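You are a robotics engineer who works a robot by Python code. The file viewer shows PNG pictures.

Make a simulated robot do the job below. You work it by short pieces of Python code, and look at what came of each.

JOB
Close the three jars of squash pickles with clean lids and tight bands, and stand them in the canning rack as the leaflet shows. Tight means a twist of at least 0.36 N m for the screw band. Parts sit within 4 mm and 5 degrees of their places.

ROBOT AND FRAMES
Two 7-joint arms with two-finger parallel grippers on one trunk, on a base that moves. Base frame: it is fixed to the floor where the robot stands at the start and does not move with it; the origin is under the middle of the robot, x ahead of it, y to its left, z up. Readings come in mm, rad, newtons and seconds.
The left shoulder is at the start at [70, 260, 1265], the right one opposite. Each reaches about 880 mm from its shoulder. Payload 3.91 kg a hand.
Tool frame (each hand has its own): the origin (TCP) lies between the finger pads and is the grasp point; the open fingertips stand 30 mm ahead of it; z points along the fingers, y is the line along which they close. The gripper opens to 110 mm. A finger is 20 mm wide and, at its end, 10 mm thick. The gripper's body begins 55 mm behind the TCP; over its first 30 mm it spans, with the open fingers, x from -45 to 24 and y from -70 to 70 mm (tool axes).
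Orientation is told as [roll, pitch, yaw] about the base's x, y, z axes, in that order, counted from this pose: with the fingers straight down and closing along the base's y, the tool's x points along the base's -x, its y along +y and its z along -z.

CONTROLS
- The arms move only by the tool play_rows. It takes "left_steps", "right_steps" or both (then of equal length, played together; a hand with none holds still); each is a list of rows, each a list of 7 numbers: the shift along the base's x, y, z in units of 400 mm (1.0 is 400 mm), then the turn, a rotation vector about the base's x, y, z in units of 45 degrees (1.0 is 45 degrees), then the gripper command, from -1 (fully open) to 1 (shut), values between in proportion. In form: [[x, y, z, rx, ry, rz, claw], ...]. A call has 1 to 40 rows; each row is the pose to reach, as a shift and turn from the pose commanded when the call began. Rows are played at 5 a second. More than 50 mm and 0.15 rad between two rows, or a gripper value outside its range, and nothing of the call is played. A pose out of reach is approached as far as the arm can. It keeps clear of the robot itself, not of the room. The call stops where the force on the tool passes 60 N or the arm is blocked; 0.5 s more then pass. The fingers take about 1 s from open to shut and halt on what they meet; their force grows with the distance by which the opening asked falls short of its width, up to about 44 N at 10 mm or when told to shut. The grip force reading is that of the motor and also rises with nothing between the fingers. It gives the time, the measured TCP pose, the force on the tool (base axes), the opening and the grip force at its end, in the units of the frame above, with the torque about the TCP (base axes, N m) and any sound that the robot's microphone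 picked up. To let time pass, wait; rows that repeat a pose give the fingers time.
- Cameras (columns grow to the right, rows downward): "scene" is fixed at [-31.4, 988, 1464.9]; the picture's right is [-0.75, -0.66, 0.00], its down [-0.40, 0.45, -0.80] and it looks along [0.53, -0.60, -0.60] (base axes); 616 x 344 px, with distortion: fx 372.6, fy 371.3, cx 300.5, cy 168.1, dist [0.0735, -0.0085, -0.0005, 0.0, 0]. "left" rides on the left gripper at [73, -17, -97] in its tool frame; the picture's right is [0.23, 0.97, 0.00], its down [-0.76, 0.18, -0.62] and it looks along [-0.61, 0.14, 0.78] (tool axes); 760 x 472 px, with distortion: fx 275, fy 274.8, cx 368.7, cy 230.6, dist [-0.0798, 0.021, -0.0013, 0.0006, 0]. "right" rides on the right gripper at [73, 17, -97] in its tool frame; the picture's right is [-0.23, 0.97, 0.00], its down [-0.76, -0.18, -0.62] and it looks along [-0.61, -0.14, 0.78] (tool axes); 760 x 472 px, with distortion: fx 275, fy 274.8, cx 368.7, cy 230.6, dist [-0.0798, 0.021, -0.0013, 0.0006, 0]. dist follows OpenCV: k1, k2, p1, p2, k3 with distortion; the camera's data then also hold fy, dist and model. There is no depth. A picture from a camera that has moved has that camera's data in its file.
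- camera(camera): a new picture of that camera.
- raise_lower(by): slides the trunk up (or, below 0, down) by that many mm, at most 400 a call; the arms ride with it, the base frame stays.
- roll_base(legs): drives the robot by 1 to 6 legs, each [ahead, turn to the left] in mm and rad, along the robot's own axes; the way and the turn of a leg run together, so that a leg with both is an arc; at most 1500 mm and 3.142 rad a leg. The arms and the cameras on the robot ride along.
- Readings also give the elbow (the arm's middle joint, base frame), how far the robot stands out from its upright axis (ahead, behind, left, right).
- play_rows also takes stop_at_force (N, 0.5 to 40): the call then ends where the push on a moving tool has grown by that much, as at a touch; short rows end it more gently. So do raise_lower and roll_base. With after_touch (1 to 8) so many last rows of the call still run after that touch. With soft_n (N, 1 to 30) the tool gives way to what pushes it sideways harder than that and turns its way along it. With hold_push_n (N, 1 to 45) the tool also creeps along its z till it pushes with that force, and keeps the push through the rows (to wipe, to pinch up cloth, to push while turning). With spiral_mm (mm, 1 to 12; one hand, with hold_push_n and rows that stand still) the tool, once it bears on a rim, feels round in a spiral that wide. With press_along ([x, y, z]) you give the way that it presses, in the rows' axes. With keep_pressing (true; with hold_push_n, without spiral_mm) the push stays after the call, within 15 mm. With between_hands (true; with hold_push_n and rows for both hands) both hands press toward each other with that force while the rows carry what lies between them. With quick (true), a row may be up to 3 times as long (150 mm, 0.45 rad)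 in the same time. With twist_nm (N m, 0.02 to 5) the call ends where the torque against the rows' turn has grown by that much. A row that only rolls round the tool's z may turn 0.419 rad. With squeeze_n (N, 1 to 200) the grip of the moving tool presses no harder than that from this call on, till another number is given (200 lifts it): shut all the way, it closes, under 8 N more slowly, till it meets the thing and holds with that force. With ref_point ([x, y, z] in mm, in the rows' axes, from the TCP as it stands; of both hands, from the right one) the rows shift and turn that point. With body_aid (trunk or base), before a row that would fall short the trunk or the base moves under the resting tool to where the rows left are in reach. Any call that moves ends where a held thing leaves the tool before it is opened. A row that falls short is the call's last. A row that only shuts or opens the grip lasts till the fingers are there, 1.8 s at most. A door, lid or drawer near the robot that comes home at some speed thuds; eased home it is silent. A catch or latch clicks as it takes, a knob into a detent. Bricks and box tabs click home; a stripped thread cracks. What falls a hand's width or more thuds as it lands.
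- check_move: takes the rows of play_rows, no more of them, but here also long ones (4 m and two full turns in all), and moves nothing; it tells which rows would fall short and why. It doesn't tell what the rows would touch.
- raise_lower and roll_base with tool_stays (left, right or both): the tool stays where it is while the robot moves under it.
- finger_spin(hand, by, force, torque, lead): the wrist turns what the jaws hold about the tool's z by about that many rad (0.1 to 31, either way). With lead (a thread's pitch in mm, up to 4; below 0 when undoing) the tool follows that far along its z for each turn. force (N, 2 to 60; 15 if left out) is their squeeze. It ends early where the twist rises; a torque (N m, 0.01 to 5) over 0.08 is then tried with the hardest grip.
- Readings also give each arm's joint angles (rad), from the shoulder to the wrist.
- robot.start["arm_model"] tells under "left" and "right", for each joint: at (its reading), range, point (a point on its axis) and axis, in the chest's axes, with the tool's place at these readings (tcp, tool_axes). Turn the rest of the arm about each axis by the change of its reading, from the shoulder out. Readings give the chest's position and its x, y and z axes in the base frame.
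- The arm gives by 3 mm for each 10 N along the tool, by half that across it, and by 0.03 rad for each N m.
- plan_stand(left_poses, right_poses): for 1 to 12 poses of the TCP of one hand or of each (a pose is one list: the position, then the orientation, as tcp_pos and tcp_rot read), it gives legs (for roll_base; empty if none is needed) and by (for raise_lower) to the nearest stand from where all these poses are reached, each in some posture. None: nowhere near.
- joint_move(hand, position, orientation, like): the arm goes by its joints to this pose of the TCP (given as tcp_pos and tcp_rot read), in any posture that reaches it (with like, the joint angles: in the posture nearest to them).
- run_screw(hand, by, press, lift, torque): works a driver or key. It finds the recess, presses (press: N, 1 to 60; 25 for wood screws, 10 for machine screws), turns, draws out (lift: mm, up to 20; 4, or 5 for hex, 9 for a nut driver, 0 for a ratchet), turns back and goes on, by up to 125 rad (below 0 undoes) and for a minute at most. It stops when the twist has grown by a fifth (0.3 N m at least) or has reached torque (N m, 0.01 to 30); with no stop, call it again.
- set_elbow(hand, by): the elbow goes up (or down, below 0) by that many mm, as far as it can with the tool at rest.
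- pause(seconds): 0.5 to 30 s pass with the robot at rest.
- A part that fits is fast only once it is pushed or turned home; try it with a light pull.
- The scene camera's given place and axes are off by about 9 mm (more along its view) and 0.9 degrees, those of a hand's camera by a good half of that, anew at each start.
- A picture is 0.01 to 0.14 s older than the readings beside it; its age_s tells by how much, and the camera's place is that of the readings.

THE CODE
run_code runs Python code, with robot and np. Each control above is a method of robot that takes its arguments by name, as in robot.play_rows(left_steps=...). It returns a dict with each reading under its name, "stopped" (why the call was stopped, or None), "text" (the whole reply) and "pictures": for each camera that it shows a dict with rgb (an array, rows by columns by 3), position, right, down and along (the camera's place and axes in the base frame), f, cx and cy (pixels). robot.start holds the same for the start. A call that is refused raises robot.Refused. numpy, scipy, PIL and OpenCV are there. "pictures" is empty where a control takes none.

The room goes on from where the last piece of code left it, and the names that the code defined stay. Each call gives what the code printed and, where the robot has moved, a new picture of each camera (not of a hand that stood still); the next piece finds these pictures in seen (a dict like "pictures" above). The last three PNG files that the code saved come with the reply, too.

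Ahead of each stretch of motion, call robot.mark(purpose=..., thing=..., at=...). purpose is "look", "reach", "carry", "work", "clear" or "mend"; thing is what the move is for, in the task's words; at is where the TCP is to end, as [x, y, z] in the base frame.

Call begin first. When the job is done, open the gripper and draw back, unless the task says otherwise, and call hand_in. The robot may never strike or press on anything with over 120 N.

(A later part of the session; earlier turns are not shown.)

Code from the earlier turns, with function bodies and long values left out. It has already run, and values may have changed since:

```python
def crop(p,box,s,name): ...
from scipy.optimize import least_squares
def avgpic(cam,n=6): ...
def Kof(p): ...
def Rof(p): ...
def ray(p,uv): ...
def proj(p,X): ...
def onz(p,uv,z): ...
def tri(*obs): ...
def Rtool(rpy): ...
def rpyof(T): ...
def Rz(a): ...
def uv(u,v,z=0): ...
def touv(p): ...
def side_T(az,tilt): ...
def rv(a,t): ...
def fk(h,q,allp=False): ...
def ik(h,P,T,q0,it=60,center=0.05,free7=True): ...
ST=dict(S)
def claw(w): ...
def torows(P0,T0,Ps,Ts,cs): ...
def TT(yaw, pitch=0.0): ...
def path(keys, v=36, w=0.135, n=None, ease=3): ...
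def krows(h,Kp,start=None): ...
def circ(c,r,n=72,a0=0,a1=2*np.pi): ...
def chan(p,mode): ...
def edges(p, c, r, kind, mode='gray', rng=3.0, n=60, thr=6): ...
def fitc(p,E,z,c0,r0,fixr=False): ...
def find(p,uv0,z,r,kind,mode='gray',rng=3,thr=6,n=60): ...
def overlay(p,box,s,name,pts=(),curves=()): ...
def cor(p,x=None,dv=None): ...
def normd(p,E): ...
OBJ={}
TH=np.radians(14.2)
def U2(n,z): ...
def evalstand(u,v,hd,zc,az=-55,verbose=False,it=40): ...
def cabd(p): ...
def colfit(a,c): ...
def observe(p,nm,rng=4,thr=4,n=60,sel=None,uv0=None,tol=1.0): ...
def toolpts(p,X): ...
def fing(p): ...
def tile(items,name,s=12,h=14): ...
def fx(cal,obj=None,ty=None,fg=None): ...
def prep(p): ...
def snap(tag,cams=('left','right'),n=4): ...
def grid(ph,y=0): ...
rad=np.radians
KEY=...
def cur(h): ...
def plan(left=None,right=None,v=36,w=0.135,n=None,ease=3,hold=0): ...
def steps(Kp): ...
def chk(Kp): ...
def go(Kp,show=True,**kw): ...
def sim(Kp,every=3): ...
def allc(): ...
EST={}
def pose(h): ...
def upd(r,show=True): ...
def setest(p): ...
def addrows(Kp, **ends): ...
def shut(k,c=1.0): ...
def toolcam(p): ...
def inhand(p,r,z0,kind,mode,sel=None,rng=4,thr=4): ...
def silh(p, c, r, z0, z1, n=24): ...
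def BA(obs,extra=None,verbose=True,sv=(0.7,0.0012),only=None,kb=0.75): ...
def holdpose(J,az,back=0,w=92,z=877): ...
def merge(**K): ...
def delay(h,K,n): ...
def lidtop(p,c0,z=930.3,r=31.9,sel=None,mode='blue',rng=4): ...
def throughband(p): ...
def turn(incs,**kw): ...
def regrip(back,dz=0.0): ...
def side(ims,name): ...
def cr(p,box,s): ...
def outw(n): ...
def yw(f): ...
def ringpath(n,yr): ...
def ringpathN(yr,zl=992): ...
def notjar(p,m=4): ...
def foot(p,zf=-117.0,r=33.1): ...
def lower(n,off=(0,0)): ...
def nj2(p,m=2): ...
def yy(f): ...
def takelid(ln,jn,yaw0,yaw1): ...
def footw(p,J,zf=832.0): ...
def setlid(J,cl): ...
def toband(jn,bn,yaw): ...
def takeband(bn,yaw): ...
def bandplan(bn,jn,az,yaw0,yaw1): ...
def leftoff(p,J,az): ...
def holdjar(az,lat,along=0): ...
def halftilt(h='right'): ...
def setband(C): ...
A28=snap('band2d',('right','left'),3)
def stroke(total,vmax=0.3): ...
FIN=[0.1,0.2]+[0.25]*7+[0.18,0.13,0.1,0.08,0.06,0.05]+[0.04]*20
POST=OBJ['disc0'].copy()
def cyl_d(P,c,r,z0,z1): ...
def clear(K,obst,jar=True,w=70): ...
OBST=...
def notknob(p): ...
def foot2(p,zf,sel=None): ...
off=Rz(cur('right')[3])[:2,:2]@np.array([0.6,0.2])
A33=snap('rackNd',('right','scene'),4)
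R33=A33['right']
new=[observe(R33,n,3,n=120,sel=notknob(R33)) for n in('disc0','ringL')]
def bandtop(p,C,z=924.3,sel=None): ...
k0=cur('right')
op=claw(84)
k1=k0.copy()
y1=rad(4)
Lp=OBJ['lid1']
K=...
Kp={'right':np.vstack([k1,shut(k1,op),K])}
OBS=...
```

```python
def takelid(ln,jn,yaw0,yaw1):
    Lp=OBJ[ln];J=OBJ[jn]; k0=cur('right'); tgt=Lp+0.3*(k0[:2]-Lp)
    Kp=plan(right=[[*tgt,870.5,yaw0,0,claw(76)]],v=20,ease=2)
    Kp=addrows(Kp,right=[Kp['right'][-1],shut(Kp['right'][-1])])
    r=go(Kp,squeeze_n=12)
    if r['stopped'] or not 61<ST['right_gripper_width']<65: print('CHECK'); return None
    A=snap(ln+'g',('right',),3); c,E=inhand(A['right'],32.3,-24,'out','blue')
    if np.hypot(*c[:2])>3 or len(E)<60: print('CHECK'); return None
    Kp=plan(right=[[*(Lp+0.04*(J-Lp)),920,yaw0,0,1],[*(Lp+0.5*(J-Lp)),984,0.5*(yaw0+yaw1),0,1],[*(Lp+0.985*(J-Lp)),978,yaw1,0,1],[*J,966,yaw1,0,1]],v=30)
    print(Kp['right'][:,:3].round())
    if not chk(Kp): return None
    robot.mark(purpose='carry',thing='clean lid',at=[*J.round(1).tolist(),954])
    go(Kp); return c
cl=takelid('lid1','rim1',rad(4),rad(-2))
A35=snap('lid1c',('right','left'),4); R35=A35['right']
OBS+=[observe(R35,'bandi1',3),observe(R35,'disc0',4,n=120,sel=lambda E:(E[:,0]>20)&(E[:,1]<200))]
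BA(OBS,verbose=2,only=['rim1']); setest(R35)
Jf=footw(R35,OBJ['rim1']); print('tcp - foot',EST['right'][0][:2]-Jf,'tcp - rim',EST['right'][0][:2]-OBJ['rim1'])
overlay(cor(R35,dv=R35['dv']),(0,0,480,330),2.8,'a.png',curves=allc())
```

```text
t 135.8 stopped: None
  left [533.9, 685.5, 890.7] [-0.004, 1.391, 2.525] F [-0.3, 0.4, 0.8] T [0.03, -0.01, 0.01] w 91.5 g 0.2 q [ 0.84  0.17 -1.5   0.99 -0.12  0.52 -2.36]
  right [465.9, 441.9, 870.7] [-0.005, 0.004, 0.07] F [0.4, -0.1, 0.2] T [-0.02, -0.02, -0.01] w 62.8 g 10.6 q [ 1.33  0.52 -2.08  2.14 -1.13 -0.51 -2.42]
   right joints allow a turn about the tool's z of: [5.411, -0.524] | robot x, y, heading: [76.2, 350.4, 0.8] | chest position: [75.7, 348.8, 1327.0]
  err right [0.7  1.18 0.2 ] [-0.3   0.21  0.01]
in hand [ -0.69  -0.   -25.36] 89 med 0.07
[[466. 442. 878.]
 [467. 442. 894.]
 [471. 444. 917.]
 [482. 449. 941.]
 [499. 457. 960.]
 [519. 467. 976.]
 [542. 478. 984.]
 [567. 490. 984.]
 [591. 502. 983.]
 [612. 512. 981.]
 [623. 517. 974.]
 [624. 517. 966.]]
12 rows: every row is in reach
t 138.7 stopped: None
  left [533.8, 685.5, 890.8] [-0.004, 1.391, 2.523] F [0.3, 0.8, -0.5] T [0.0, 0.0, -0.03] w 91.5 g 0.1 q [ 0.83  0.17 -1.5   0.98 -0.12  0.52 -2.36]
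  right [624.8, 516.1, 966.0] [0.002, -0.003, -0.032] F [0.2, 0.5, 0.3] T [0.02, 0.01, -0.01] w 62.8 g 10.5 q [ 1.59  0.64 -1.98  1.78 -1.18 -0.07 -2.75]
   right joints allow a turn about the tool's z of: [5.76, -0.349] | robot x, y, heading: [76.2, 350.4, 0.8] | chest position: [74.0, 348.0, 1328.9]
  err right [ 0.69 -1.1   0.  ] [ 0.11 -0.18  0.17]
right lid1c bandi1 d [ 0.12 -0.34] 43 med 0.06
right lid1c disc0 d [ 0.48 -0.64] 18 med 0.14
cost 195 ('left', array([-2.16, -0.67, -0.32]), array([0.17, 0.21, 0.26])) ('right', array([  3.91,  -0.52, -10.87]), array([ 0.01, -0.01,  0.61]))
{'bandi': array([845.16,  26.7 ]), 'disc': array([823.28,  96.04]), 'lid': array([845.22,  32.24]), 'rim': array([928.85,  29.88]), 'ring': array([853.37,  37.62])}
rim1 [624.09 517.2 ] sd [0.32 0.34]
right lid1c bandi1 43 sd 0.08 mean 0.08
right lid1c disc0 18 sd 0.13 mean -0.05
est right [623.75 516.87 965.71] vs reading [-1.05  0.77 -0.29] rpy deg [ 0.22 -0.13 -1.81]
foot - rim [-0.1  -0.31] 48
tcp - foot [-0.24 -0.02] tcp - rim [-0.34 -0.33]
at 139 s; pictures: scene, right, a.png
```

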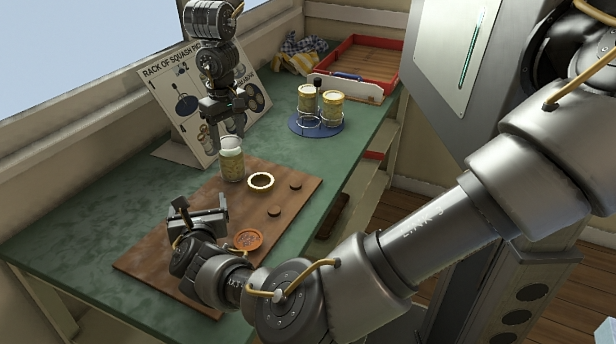

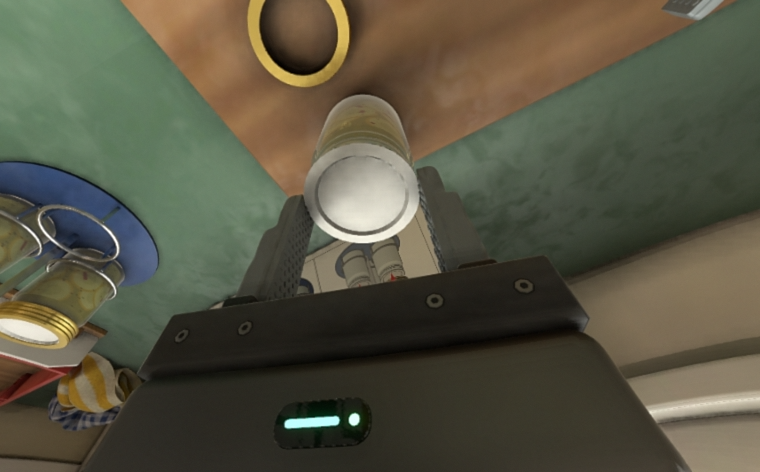

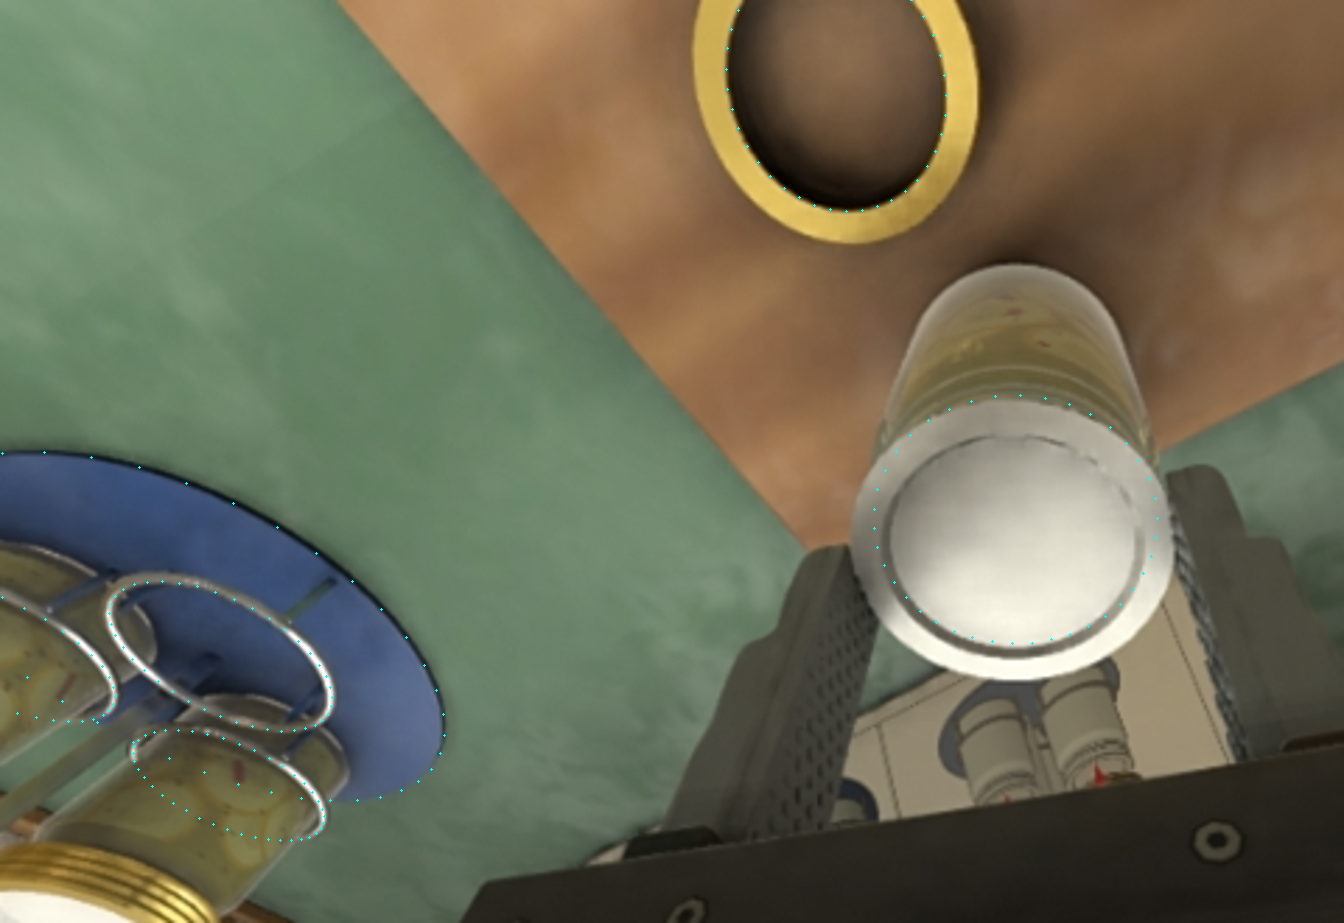

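```python
P,T=pose('right'); sh=np.array([0.7,-0.45]); zs=929.8-cl[2]
rows=[[sh[0]/400,sh[1]/400,(z-P[2])/400,0,0,0,1.0] for z in(963,960,958,zs+1.2,zs,zs-0.8)]
upd(robot.play_rows(right_steps=rows,stop_at_force=6)); KEY['right']=cur('right')
A36=snap('lid1d',('right','left'),3)
overlay(cor(A36['left']),(420,25,550,135),8,'a.png',curves=[circ([*OBJ['rim1'],930.2],32,60)])
```

```text
t 140.2 stopped: None
  left [534.6, 685.9, 890.5] [-0.006, 1.392, 2.523] F [0.0, -0.2, -0.7] T [0.03, 0.02, 0.0] w 91.5 g 0.2 q [ 0.83  0.17 -1.5   0.98 -0.12  0.52 -2.36]
  right [625.2, 515.7, 956.0] [0.002, -0.003, -0.032] F [-0.6, 1.0, 2.1] T [-0.04, 0.05, -0.01] w 62.8 g 10.2 q [ 1.57  0.63 -1.98  1.76 -1.16 -0.08 -2.77]
   right joints allow a turn about the tool's z of: [5.76, -0.349] | robot x, y, heading: [76.2, 350.4, 0.8] | chest position: [73.7, 348.1, 1329.0]
at 140 s; pictures: scene, right, a.png
```

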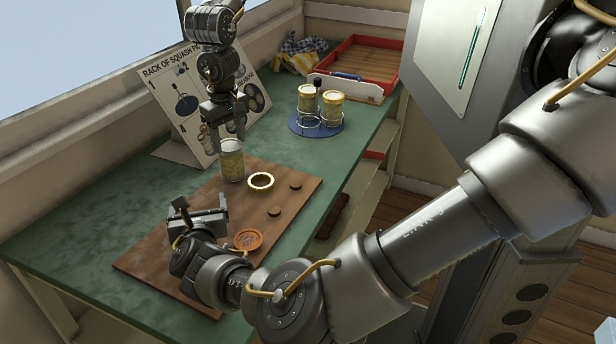

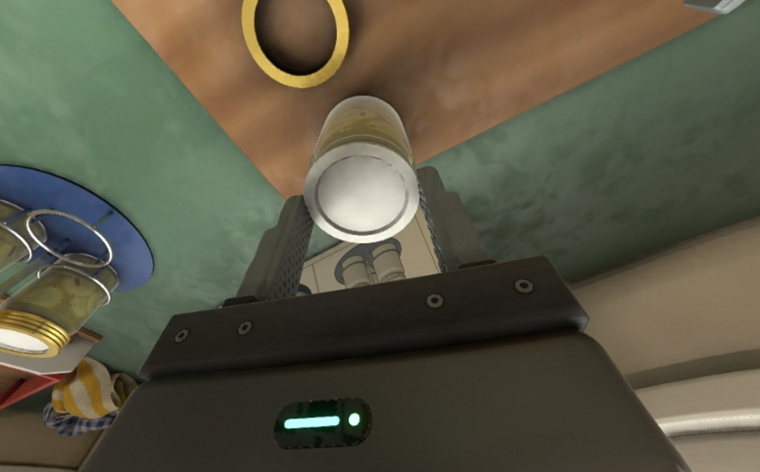

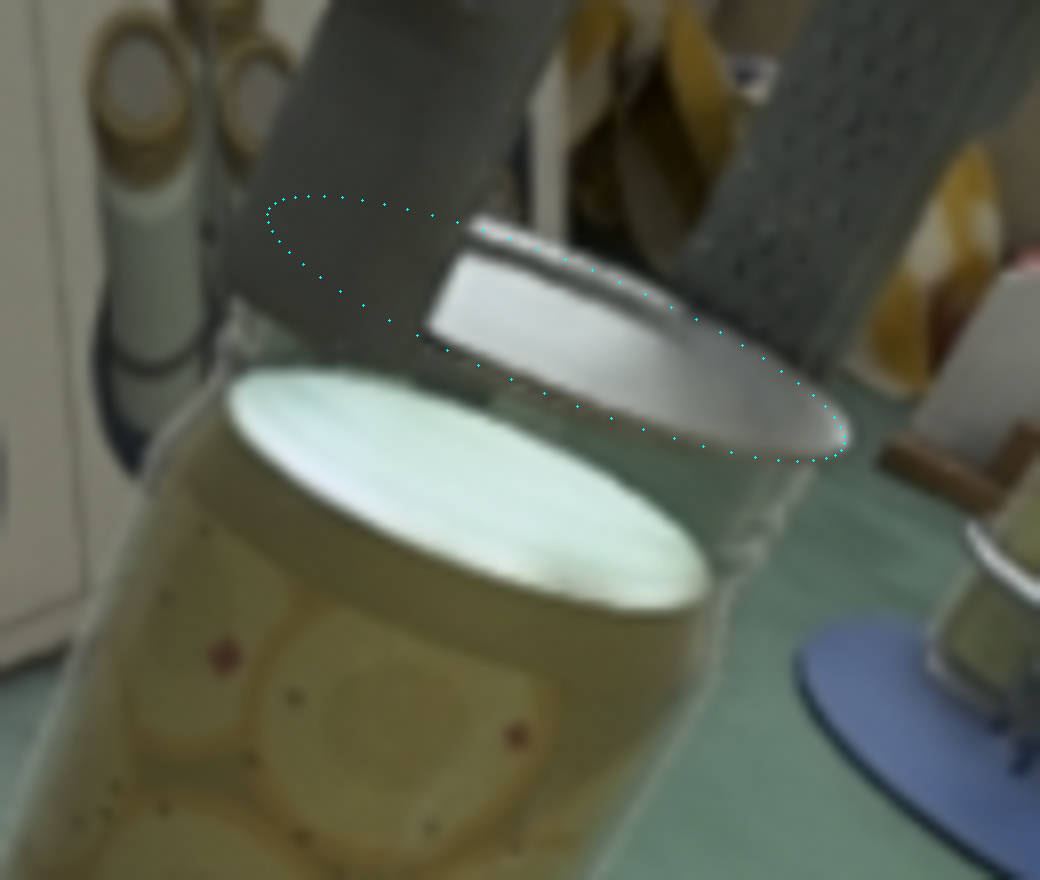

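```python
toband('rim1','bandi1',rad(6))
A37=snap('band1a',('right','left'),4); R37=A37['right']
OBS+=[observe(R37,'bandi1',3.5),observe(R37,'disc0',4,n=120,sel=lambda E:(E[:,0]>15)&(E[:,1]<290))]; BA(OBS,verbose=2,only=['bandi1']); setest(R37)
overlay(cor(A37['left']),(420,25,550,135),8,'a.png',curves=[circ([*OBJ['rim1'],930.2],32,60)])
```

```text
8 rows: every row is in reach
t 142.2 stopped: None
  left [534.8, 685.9, 890.4] [-0.004, 1.391, 2.523] F [0.1, -0.3, 0.0] T [0.01, 0.0, -0.05] w 91.5 g 0.0 q [ 0.83  0.17 -1.5   0.98 -0.12  0.52 -2.36]
  right [539.0, 494.5, 895.6] [-0.001, 0.0, 0.106] F [-0.2, 0.4, 0.5] T [0.02, 0.01, 0.0] w 86.2 g 0.0 q [ 1.43  0.56 -2.03  1.93 -1.11 -0.29 -2.69]
   right joints allow a turn about the tool's z of: [5.76, -0.349] | robot x, y, heading: [76.2, 350.4, 0.8] | chest position: [74.6, 348.6, 1330.7]
  err right [-0.25 -1.06 -4.4 ] [-0.06 -0.01  0.07]
right band1a bandi1 d [ 0.23 -0.31] 60 med 0.07
right band1a disc0 d [ 1.29 -0.42] 23 med 0.18
cost 200 ('left', array([-2.17, -0.67, -0.32]), array([0.17, 0.21, 0.26])) ('right', array([  3.91,  -0.54, -10.89]), array([ 0.  , -0.01,  0.62]))
{'bandi': array([845.16,  26.69]), 'disc': array([823.32,  96.01]), 'lid': array([845.22,  32.24]), 'rim': array([928.86,  29.88]), 'ring': array([853.38,  37.62])}
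bandi1 [539.25 495.54] sd [0.23 0.21]
right band1a bandi1 60 sd 0.11 mean -0.11
right band1a disc0 23 sd 0.26 mean -0.07
est right [538.74 495.69 896.49] vs reading [-0.26  1.19  0.89] rpy deg [-0.12 -0.07  6.08]
at 142 s; pictures: scene, right, a.png
```

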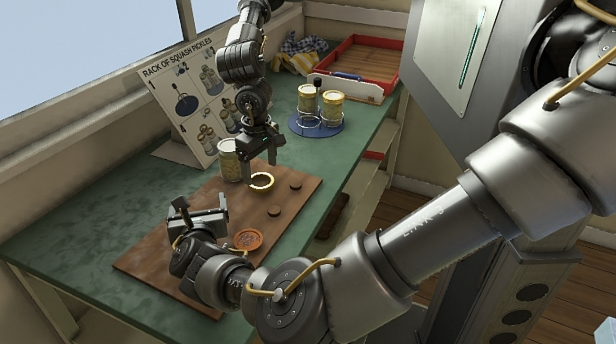

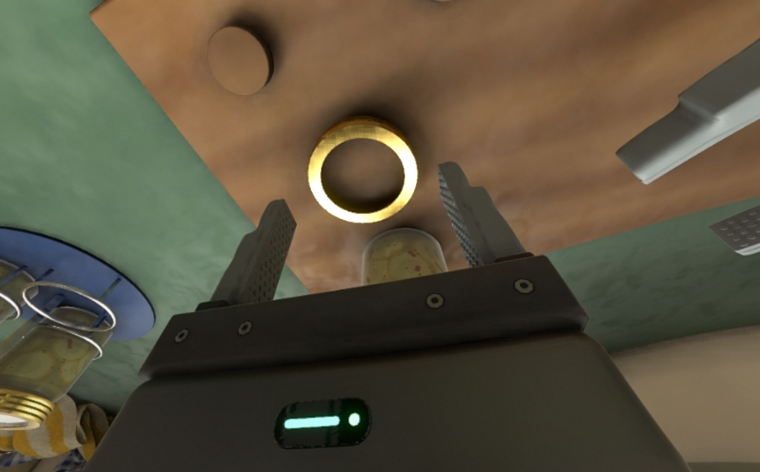

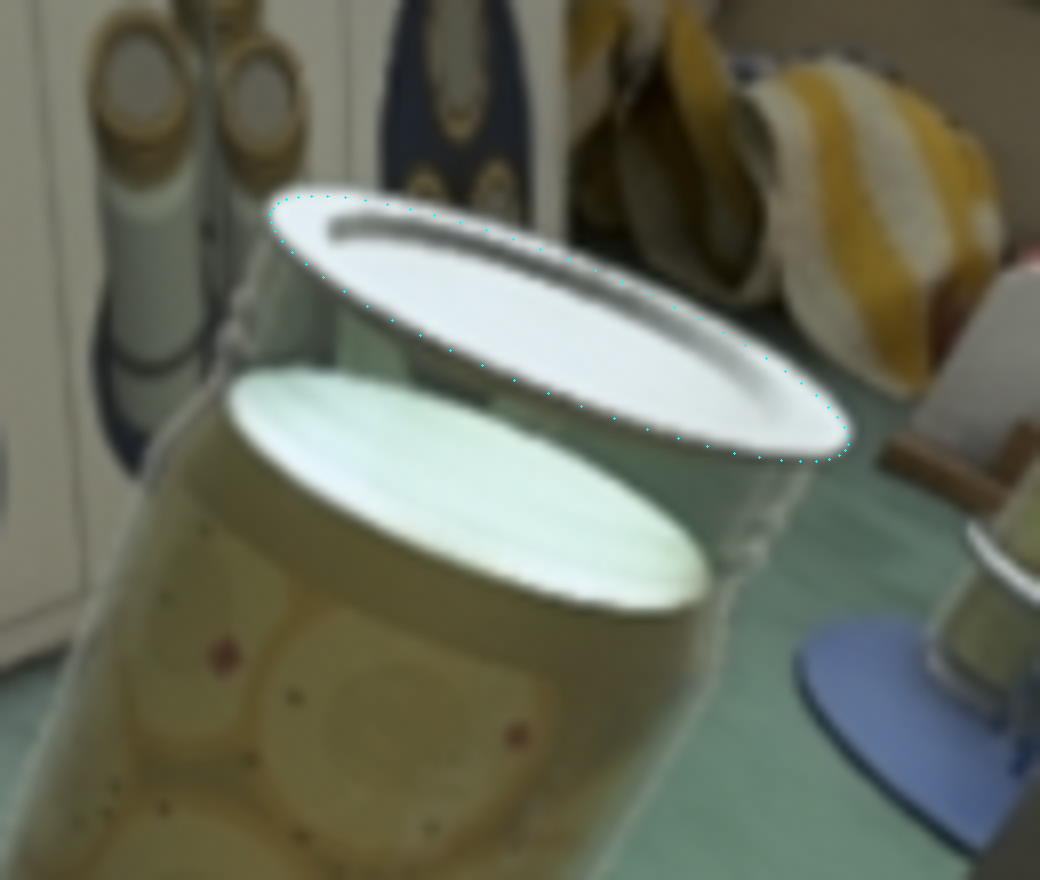

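```python
cb1=takeband('bandi1',rad(6))
AZ1=TH+rad(-48)
Kp=bandplan('bandi1','rim1',AZ1,rad(6),rad(4))
c=np.array(ST['chest position']); Rc=np.array(ST['chest axes']).T; q=np.array(ST['left_joint angles'])
for k in Kp['left'][3::2]:
    q,e,er,m=ik('left',Rc.T@(k[:3]-c),Rc.T@TT(k[3],k[4]),q,it=16,center=0.02); pts=fk('left',q,True)[2]
    print(q,'j5',touv(Rc@pts[4]+c).round(),'j6',touv(Rc@pts[5]+c).round())
```

```text
t 144.3 stopped: None
  left [534.9, 685.8, 890.3] [-0.004, 1.391, 2.525] F [0.3, -0.3, -0.3] T [0.02, 0.06, 0.01] w 91.5 g 0.1 q [ 0.83  0.17 -1.5   0.98 -0.12  0.52 -2.36]
  right [538.4, 496.0, 865.8] [-0.002, 0.004, 0.107] F [0.2, 0.3, -0.6] T [0.0, -0.03, 0.0] w 70.0 g 24.0 q [ 1.37  0.54 -2.04  1.85 -1.06 -0.32 -2.75]
   right joints allow a turn about the tool's z of: [5.76, -0.349] | robot x, y, heading: [76.2, 350.4, 0.8] | chest position: [74.7, 348.6, 1330.7]
  err right [-0.72  0.42  1.8 ] [-0.14  0.22  0.13]
in hand [ -0.08  -0.02 -20.21] 90 med 0.06
[[ 644.  349.  876.  687.  534.  890. -168.   91.]
 [ 644.  348.  897.  687.  534.  890. -168.   91.]
 [ 644.  348.  923.  687.  534.  890. -168.   91.]
 [ 647.  348.  949.  685.  527.  891. -164.   85.]
 [ 654.  348.  974.  682.  514.  892. -156.   74.]
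 [ 676.  348.  987.  677.  494.  892. -144.   57.]
 [ 702.  348.  990.  673.  470.  893. -130.   38.]
 [ 722.  348.  987.  669.  446.  894. -115.   19.]
 [ 732.  348.  983.  668.  423.  894.  -98.    2.]
 [ 732.  348.  983.  680.  403.  891.  -76.   -2.]
 [ 732.  348.  983.  697.  387.  886.  -52.    0.]
 [ 732.  348.  983.  710.  372.  883.  -32.   -0.]
 [ 732.  348.  983.  719.  362.  880.  -19.   -0.]
 [ 732.  348.  983.  724.  357.  879.  -12.    0.]]
14 rows: every row is in reach
31 rows: every row is in reach
[ 0.82  0.16 -1.49  0.98 -0.12  0.51 -2.37] j5 [503. 698. 963.] j6 [563. 669. 925.]
[ 0.79  0.15 -1.48  1.07 -0.11  0.41 -2.39] j5 [495. 670. 961.] j6 [554. 634. 926.]
[ 0.74  0.11 -1.48  1.13 -0.08  0.3  -2.42] j5 [487. 628. 957.] j6 [545. 586. 927.]
[ 0.72  0.01 -1.48  1.07 -0.07  0.27 -2.44] j5 [497. 586. 952.] j6 [554. 542. 924.]
[ 0.73 -0.14 -1.48  0.82 -0.08  0.35 -2.45] j5 [527. 550. 949.] j6 [585. 511. 916.]
[ 0.74 -0.23 -1.47  0.67 -0.08  0.42 -2.46] j5 [540. 532. 948.] j6 [599. 496. 912.]
at 144 s; pictures: scene, right
```

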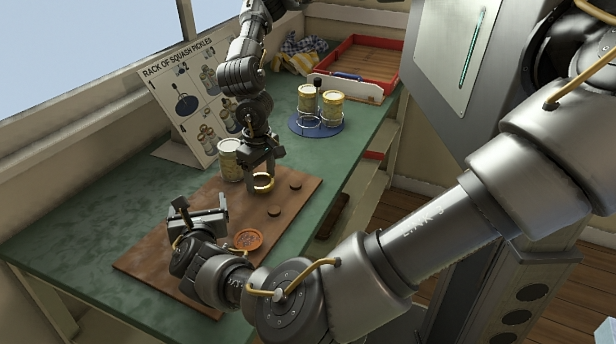

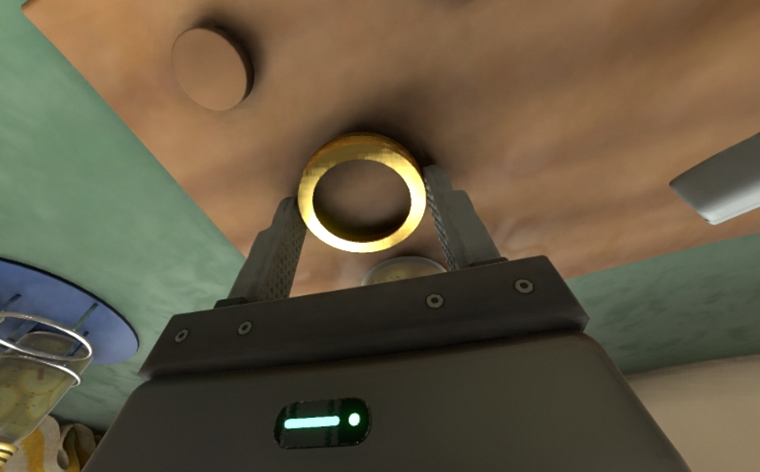

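```python
J=OBJ['rim1']
robot.mark(purpose='carry',thing='screw band (left hand comes to hold the jar)',at=[*J.round(1).tolist(),957])
go(Kp)
A38=snap('band1c',('right','left'),4)
off,E=leftoff(A38['left'],J,AZ1)
cLh=cor(A38['left']); overlay(cLh,(200,0,560,320),3,'a.png',[E],curves=[circ([*J,832],33,90)]+silh(cLh,J,33.5,832,900))
```

```text
t 147.5 stopped: None
  left [614.3, 525.3, 881.0] [0.01, 1.398, 2.56] F [-0.4, -0.3, -0.5] T [0.0, -0.02, -0.01] w 91.5 g 0.1 q [ 0.75 -0.22 -1.53  0.68 -0.03  0.42 -2.4 ]
  right [625.5, 517.1, 982.7] [0.006, 0.0, 0.064] F [1.1, -0.5, 0.5] T [0.0, 0.0, 0.02] w 70.0 g 24.6 q [ 1.63  0.64 -1.97  1.8  -1.2  -0.04 -2.84]
   left joints allow a turn about the tool's z of: [1.396, -0.873] | right joints allow a turn about the tool's z of: [5.76, -0.175] | robot x, y, heading: [76.2, 350.4, 0.8] | chest position: [76.3, 347.6, 1330.9]
  err right [ 1.41 -0.07 -0.3 ] [ 0.34  0.02 -0.33]
  err left [0.03 1.55 1.92] [-0.14 -0.03 -0.09]
lid seen at [ 1.18 -1.31] med 0.08 lateral -1.30 along 13.8  by readings -1.31
at 147 s; pictures: scene, right, left, a.png
```

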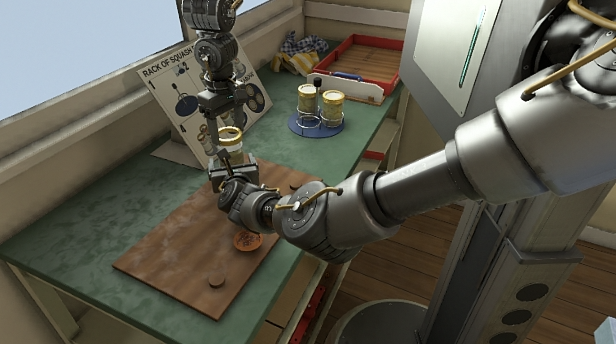

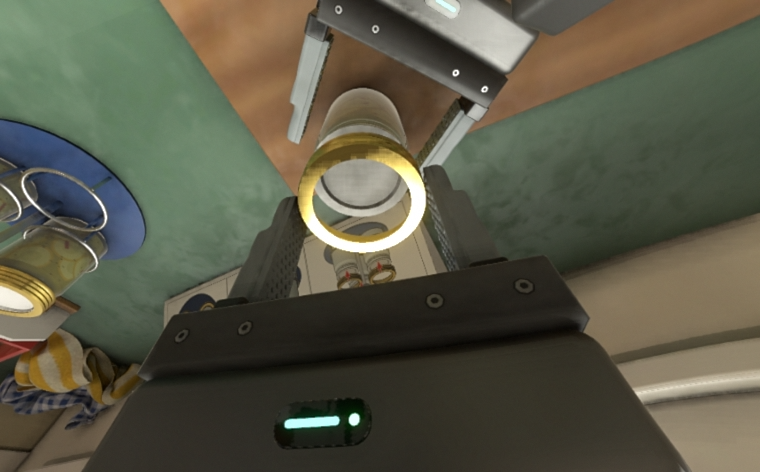

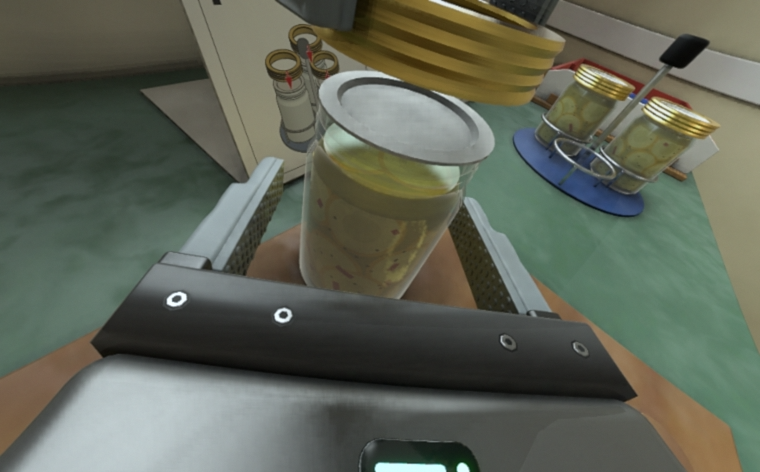

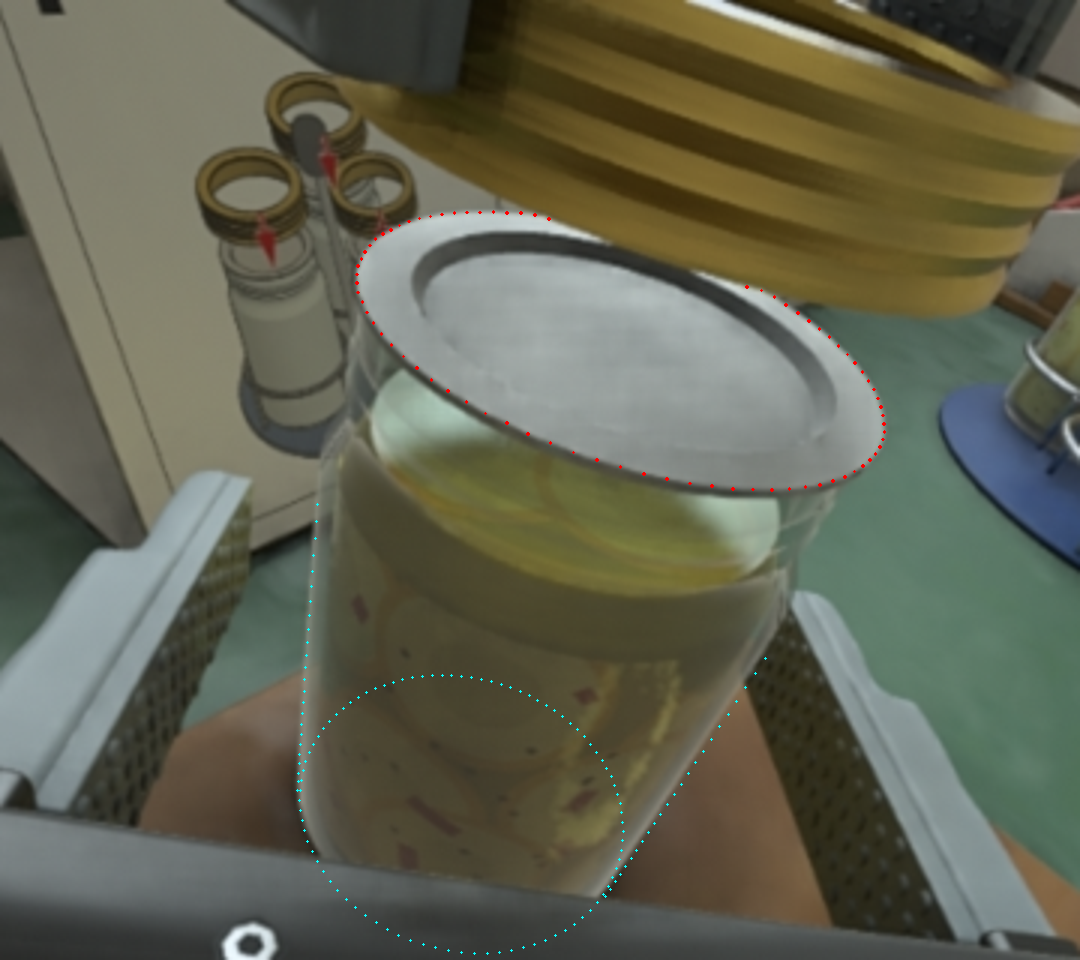

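```python
holdjar(AZ1,-0.8,0.5)
A39=snap('hold1',('right','left'),4); R39=A39['right']
OBS+=[observe(R39,'ringL',3,n=90),observe(R39,'disc0',4,n=120,sel=lambda E:(E[:,0]>12)&((E[:,1]<200)|(E[:,0]>112)))]
BA(OBS,verbose=2,only=['rim1','ringL']); setest(R39)
cj,E=lidtop(R39,J,sel=throughband(R39)); Jf=footw(R39,J)
overlay(R39,(270,70,460,270),5,'b.png',[E])
```

```text
t 148.9 stopped: None
  left [614.0, 522.3, 879.6] [0.014, 1.398, 2.561] F [-0.6, -0.3, 0.0] T [0.01, -0.02, 0.02] w 66.2 g 25.8 q [ 0.75 -0.23 -1.53  0.67 -0.03  0.42 -2.4 ]
  right [625.2, 517.2, 982.9] [0.006, 0.0, 0.064] F [0.2, -0.3, 0.0] T [0.02, -0.02, 0.02] w 70.0 g 25.3 q [ 1.63  0.64 -1.97  1.8  -1.2  -0.04 -2.84]
   left joints allow a turn about the tool's z of: [1.396, -0.873] | robot x, y, heading: [76.2, 350.4, 0.8] | chest position: [75.9, 347.8, 1330.9]
  err left [-0.27 -2.06 -1.4 ] [-0.11  0.08 -0.17]
right hold1 ringL d [0.02 0.66] 89 med 0.17
right hold1 disc0 d [0.34 0.47] 54 med 0.20
cost 204 ('left', array([-2.18, -0.68, -0.31]), array([0.17, 0.22, 0.26])) ('right', array([  3.91,  -0.53, -10.9 ]), array([ 0.  , -0.01,  0.62]))
{'bandi': array([845.16,  26.69]), 'disc': array([823.31,  96.  ]), 'lid': array([845.22,  32.24]), 'rim': array([928.86,  29.88]), 'ring': array([853.35,  37.61])}
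rim1 [624.09 517.17] sd [0.32 0.34]
ringL [634.59 192.67] sd [0.27 0.27]
right hold1 ringL 89 sd 0.24 mean -0.05
right hold1 disc0 54 sd 0.19 mean 0.02
est right [625.16 517.48 983.41] vs reading [-0.04  0.28  0.51] rpy deg [ 0.23 -0.13  3.75]
lid at [624.26 516.23 930.3 ] d [ 0.18 -0.94] 46 med 0.08
foot - rim [-0.25 -0.28] 49
at 149 s; pictures: scene, left, b.png
```

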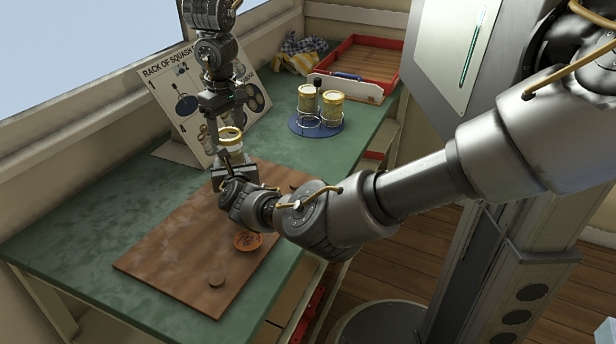

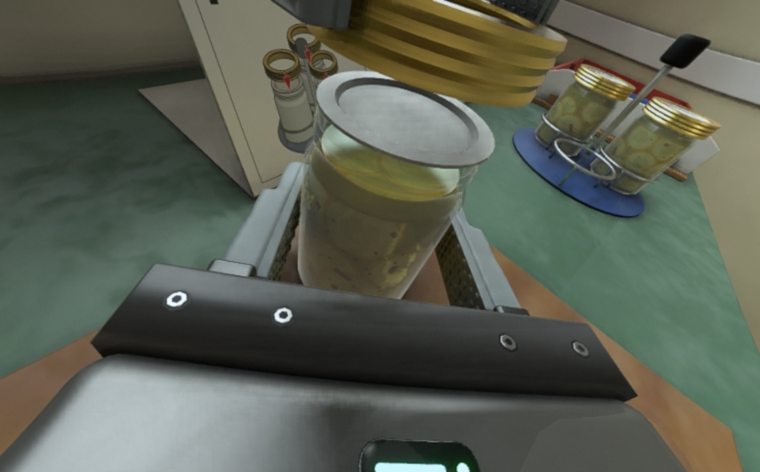

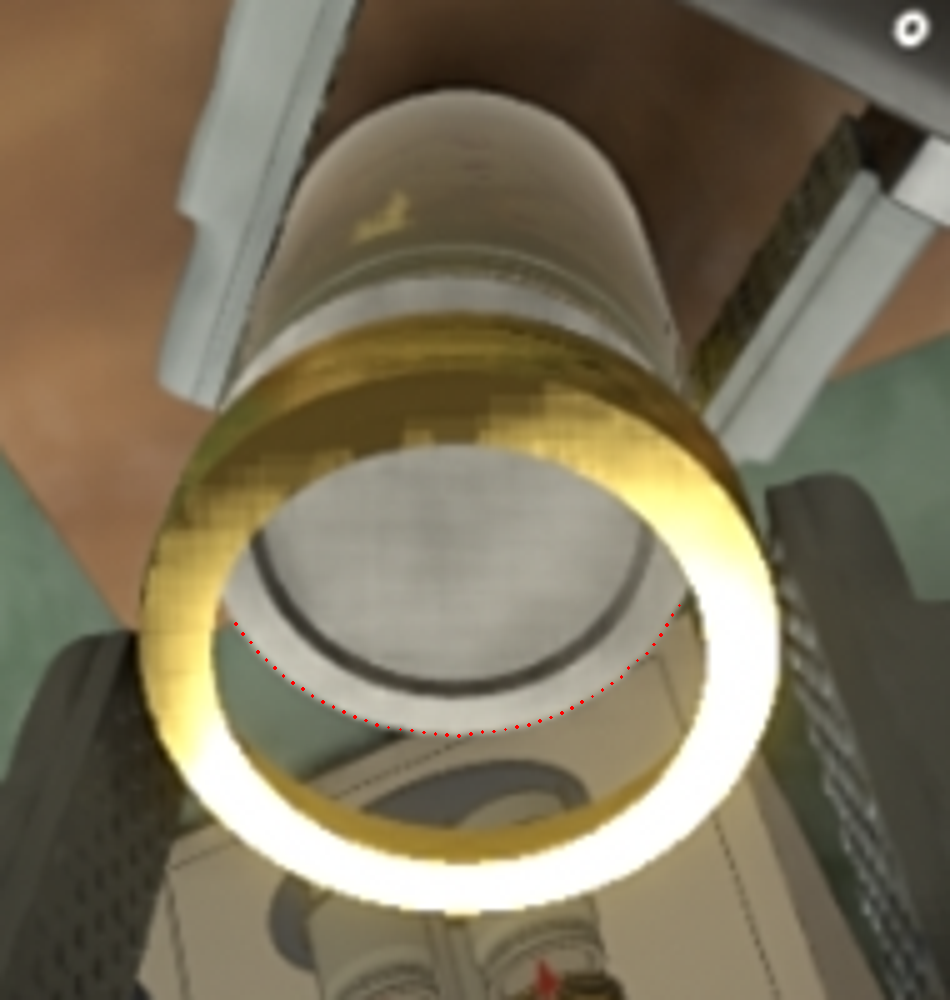

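```python
setband(np.array([624.3,516.7]))
A40=snap('band1d',('right','left'),3)
side([cr(A28['left'],(260,0,560,220),2.5),cr(A40['left'],(260,0,560,220),2.5)],'a.png')
```

```text
t 151.1 stopped: stopped in row 8 (right hand): the force on the tool changed by as much as was asked; the commanded pose now lies on the row's line, as far along as the tool got
  left [614.0, 522.1, 879.6] [0.012, 1.398, 2.562] F [0.1, -0.4, -0.7] T [-0.08, -0.03, 0.02] w 66.1 g 26.2 q [ 0.75 -0.23 -1.53  0.67 -0.03  0.42 -2.4 ]
  right [624.8, 516.3, 957.2] [0.004, 0.0, 0.064] F [0.4, 0.3, 0.9] T [-0.03, 0.02, -0.03] w 69.9 g 24.7 q [ 1.57  0.63 -1.99  1.76 -1.16 -0.07 -2.87]
   right joints allow a turn about the tool's z of: [5.934, -0.175] | robot x, y, heading: [76.2, 350.4, 0.8] | chest position: [75.8, 347.6, 1330.9] | stopped in row 8 (right hand): the force on the tool changed by as much as was asked; the commanded pose now lies on the row's line, as far along as the tool got
  err right [ 0.5 -0.4  4.7] [ 0.23  0.01 -0.08]
at 151 s; pictures: scene, right, a.png
```

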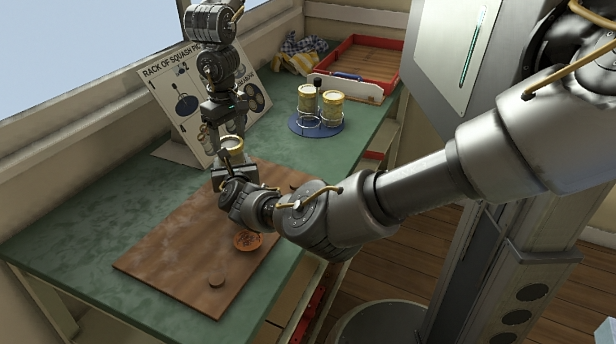

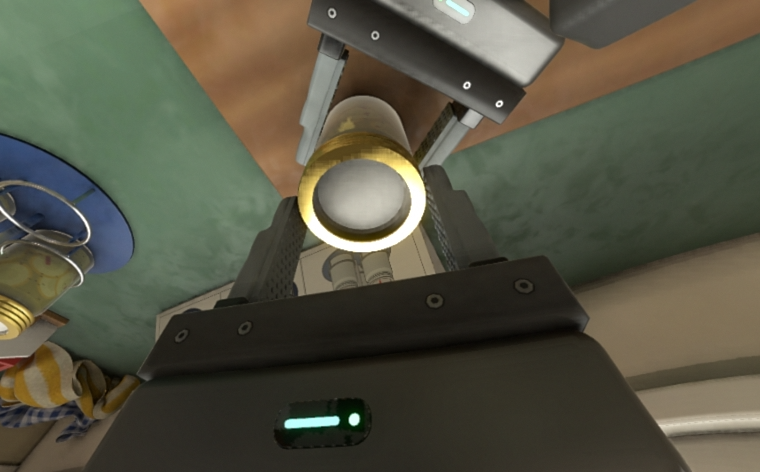

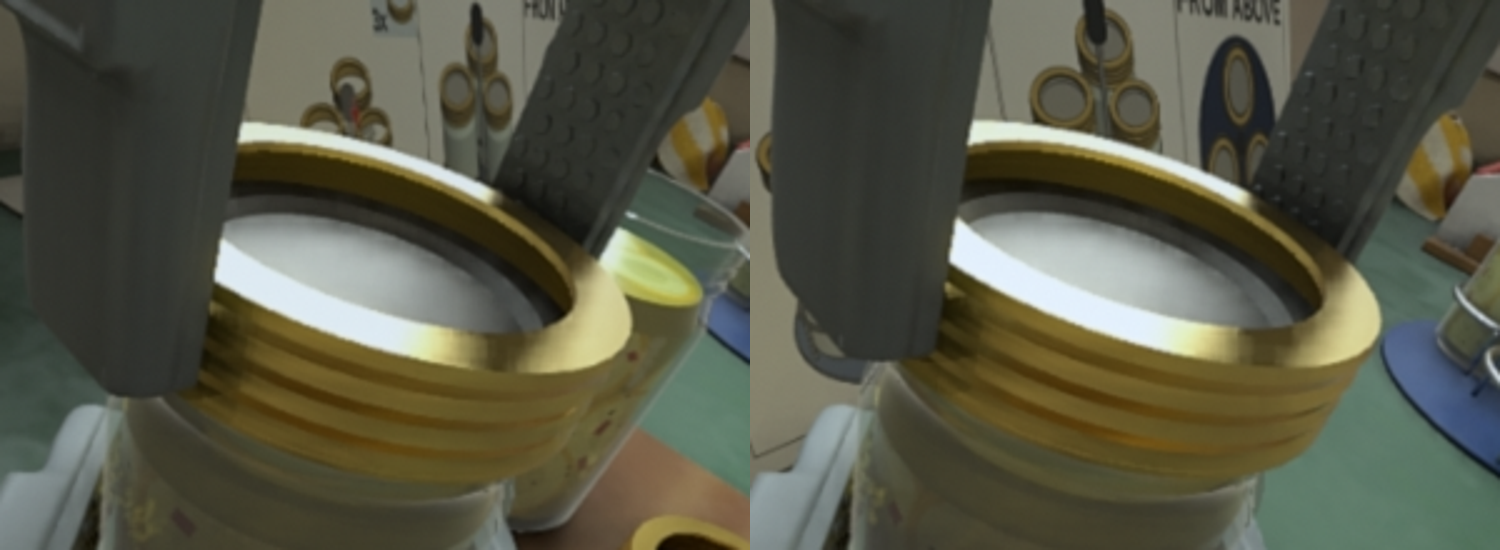

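```python
import inspect
print(cur('right'),cur('left'))
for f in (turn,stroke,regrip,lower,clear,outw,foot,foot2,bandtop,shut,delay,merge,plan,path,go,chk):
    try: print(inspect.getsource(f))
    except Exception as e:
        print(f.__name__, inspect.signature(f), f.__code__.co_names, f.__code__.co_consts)
print(FIN, np.sum(FIN))
print(stroke(5.2))
print({k:ST[k] for k in ST if k not in('text','pictures')} if isinstance(ST,dict) else ST)
```

```text
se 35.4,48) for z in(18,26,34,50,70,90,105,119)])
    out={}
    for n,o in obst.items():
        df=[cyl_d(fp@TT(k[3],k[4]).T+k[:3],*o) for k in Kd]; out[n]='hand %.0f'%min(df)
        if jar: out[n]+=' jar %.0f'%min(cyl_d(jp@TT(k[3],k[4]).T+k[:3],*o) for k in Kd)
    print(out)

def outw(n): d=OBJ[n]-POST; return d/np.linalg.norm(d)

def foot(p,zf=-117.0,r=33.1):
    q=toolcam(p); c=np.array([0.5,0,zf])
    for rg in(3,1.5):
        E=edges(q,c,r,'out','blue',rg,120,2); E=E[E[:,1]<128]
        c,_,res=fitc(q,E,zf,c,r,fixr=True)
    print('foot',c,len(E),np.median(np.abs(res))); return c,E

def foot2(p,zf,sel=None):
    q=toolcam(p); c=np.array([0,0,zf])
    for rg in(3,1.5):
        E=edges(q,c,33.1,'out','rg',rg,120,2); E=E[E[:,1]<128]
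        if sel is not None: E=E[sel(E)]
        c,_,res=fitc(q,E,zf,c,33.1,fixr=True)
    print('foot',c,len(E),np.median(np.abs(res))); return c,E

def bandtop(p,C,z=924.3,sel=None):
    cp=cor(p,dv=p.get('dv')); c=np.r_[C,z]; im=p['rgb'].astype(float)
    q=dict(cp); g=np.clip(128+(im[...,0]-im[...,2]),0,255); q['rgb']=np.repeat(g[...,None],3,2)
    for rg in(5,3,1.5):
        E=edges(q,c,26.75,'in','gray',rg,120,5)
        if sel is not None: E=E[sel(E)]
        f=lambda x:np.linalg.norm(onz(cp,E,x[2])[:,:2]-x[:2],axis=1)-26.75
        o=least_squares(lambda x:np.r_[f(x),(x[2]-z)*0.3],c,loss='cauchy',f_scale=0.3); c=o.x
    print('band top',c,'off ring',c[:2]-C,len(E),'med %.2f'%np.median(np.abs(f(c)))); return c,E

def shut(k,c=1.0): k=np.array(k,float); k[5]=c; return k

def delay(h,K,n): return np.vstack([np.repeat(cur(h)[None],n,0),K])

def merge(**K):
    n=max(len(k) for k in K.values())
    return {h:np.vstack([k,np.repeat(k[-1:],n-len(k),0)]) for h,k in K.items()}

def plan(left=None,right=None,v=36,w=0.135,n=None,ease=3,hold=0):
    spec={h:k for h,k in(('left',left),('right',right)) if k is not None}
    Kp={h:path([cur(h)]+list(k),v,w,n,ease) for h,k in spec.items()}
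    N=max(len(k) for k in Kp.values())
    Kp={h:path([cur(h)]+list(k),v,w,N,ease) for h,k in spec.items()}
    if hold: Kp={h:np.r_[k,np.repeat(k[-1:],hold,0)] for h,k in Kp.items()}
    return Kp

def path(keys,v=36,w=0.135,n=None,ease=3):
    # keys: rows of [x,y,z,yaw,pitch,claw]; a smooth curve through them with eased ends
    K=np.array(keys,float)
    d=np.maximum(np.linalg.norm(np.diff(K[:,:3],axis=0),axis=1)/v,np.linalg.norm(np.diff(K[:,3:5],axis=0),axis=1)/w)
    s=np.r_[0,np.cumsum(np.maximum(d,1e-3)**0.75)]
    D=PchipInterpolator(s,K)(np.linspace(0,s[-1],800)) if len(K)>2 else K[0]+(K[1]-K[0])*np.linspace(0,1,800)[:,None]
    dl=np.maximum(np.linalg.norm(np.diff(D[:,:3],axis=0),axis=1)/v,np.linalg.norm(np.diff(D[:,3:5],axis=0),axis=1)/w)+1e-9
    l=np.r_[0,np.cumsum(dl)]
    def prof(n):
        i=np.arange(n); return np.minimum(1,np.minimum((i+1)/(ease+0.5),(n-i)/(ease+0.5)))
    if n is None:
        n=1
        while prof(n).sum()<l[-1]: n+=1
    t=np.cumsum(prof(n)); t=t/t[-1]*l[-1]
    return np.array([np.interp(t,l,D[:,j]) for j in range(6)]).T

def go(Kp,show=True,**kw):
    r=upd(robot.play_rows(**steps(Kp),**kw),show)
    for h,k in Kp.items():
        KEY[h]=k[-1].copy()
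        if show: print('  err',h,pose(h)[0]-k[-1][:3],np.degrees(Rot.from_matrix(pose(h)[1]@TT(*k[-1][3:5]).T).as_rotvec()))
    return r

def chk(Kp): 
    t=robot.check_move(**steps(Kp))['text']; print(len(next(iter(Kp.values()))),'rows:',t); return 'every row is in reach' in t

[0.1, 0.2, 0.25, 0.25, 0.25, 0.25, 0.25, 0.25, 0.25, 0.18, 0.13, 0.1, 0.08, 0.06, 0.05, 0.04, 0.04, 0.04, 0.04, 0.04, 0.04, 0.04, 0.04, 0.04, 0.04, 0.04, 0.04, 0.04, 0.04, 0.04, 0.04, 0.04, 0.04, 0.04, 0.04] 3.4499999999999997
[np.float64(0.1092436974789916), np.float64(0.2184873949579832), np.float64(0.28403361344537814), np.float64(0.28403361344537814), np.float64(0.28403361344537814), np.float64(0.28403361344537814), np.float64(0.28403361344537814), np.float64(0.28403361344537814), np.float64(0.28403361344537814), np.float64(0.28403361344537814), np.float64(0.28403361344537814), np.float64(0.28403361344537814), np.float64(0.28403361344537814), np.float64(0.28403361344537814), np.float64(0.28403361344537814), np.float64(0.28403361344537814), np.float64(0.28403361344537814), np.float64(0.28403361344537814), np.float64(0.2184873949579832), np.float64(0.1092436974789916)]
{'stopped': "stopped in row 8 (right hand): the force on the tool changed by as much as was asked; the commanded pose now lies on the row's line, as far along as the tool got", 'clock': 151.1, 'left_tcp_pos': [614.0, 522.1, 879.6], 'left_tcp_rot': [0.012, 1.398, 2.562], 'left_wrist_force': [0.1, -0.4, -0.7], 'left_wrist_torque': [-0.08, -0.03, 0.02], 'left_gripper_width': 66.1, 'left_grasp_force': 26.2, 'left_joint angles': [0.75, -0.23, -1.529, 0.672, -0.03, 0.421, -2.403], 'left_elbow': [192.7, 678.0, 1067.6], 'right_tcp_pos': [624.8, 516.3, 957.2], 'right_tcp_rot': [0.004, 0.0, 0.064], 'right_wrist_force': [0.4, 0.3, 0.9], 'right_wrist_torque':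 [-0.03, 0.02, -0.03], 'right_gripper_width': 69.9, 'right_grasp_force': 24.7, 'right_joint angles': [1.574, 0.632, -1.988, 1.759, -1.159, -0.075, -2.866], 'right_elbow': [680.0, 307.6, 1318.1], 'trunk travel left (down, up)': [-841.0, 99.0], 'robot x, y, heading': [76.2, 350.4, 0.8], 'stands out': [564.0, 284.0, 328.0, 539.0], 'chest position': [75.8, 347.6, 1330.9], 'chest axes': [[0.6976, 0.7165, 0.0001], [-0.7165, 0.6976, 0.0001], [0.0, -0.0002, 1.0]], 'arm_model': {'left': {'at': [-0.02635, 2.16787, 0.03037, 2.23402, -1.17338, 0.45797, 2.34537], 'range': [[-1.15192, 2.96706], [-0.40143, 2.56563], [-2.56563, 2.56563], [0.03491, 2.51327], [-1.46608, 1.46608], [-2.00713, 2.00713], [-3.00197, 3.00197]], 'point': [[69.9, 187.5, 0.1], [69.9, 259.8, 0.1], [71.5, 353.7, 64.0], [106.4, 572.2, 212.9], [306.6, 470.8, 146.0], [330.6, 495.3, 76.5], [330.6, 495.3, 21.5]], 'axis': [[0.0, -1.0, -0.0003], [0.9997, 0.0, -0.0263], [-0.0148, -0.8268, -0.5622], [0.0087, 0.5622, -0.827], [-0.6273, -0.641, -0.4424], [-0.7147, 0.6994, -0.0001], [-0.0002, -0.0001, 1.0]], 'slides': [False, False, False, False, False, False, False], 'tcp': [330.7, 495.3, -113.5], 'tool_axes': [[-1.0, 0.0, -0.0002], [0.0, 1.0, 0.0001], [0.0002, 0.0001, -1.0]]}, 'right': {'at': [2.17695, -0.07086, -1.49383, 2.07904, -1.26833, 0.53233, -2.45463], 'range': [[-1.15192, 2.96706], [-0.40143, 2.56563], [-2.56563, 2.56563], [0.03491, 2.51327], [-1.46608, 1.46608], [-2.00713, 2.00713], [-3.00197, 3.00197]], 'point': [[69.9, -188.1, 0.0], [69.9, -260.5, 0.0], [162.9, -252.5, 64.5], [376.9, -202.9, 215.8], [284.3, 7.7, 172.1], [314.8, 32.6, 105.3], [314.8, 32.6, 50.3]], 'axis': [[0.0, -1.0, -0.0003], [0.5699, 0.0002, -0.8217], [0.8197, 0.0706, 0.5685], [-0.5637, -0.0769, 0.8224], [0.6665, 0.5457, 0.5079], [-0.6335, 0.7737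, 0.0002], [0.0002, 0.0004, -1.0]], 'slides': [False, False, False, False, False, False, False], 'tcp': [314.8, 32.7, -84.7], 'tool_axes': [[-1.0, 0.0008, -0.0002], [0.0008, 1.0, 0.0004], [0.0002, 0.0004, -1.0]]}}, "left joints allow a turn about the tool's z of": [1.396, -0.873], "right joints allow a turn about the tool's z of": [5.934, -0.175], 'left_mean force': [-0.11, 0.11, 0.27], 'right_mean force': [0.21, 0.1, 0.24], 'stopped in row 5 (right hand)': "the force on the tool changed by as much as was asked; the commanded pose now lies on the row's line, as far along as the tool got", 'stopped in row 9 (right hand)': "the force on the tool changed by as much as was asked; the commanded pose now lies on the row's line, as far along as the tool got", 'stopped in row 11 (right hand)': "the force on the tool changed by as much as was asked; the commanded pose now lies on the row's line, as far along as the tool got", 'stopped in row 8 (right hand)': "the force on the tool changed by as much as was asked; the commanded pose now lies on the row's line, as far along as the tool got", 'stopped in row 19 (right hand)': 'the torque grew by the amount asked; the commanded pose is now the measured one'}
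at 151 s; pictures: none, as the robot has not moved
```

```python
print(cur('right'),cur('left'))
print(OBST)
```

```text
[624.8  516.3  957.2    0.06   0.     1.  ] [614.   522.1  879.6   -3.73   1.4    1.  ]
{'knob': (array([643.75, 141.32]), 12.7, 955, 979), 'post': (array([643.75, 141.32]), 4, 823, 950), 'jarF': (array([693.5 , 124.44]), 35.5, 823, 926), 'jar1': (array([624.03, 517.16]), 33.8, 830, 931), 'ringL': (array([634.32, 192.65]), 39, 823, 856), 'jarN': (array([605.4 , 107.41]), 35.5, 823, 926)}
at 151 s; pictures: none, as the robot has not moved
```

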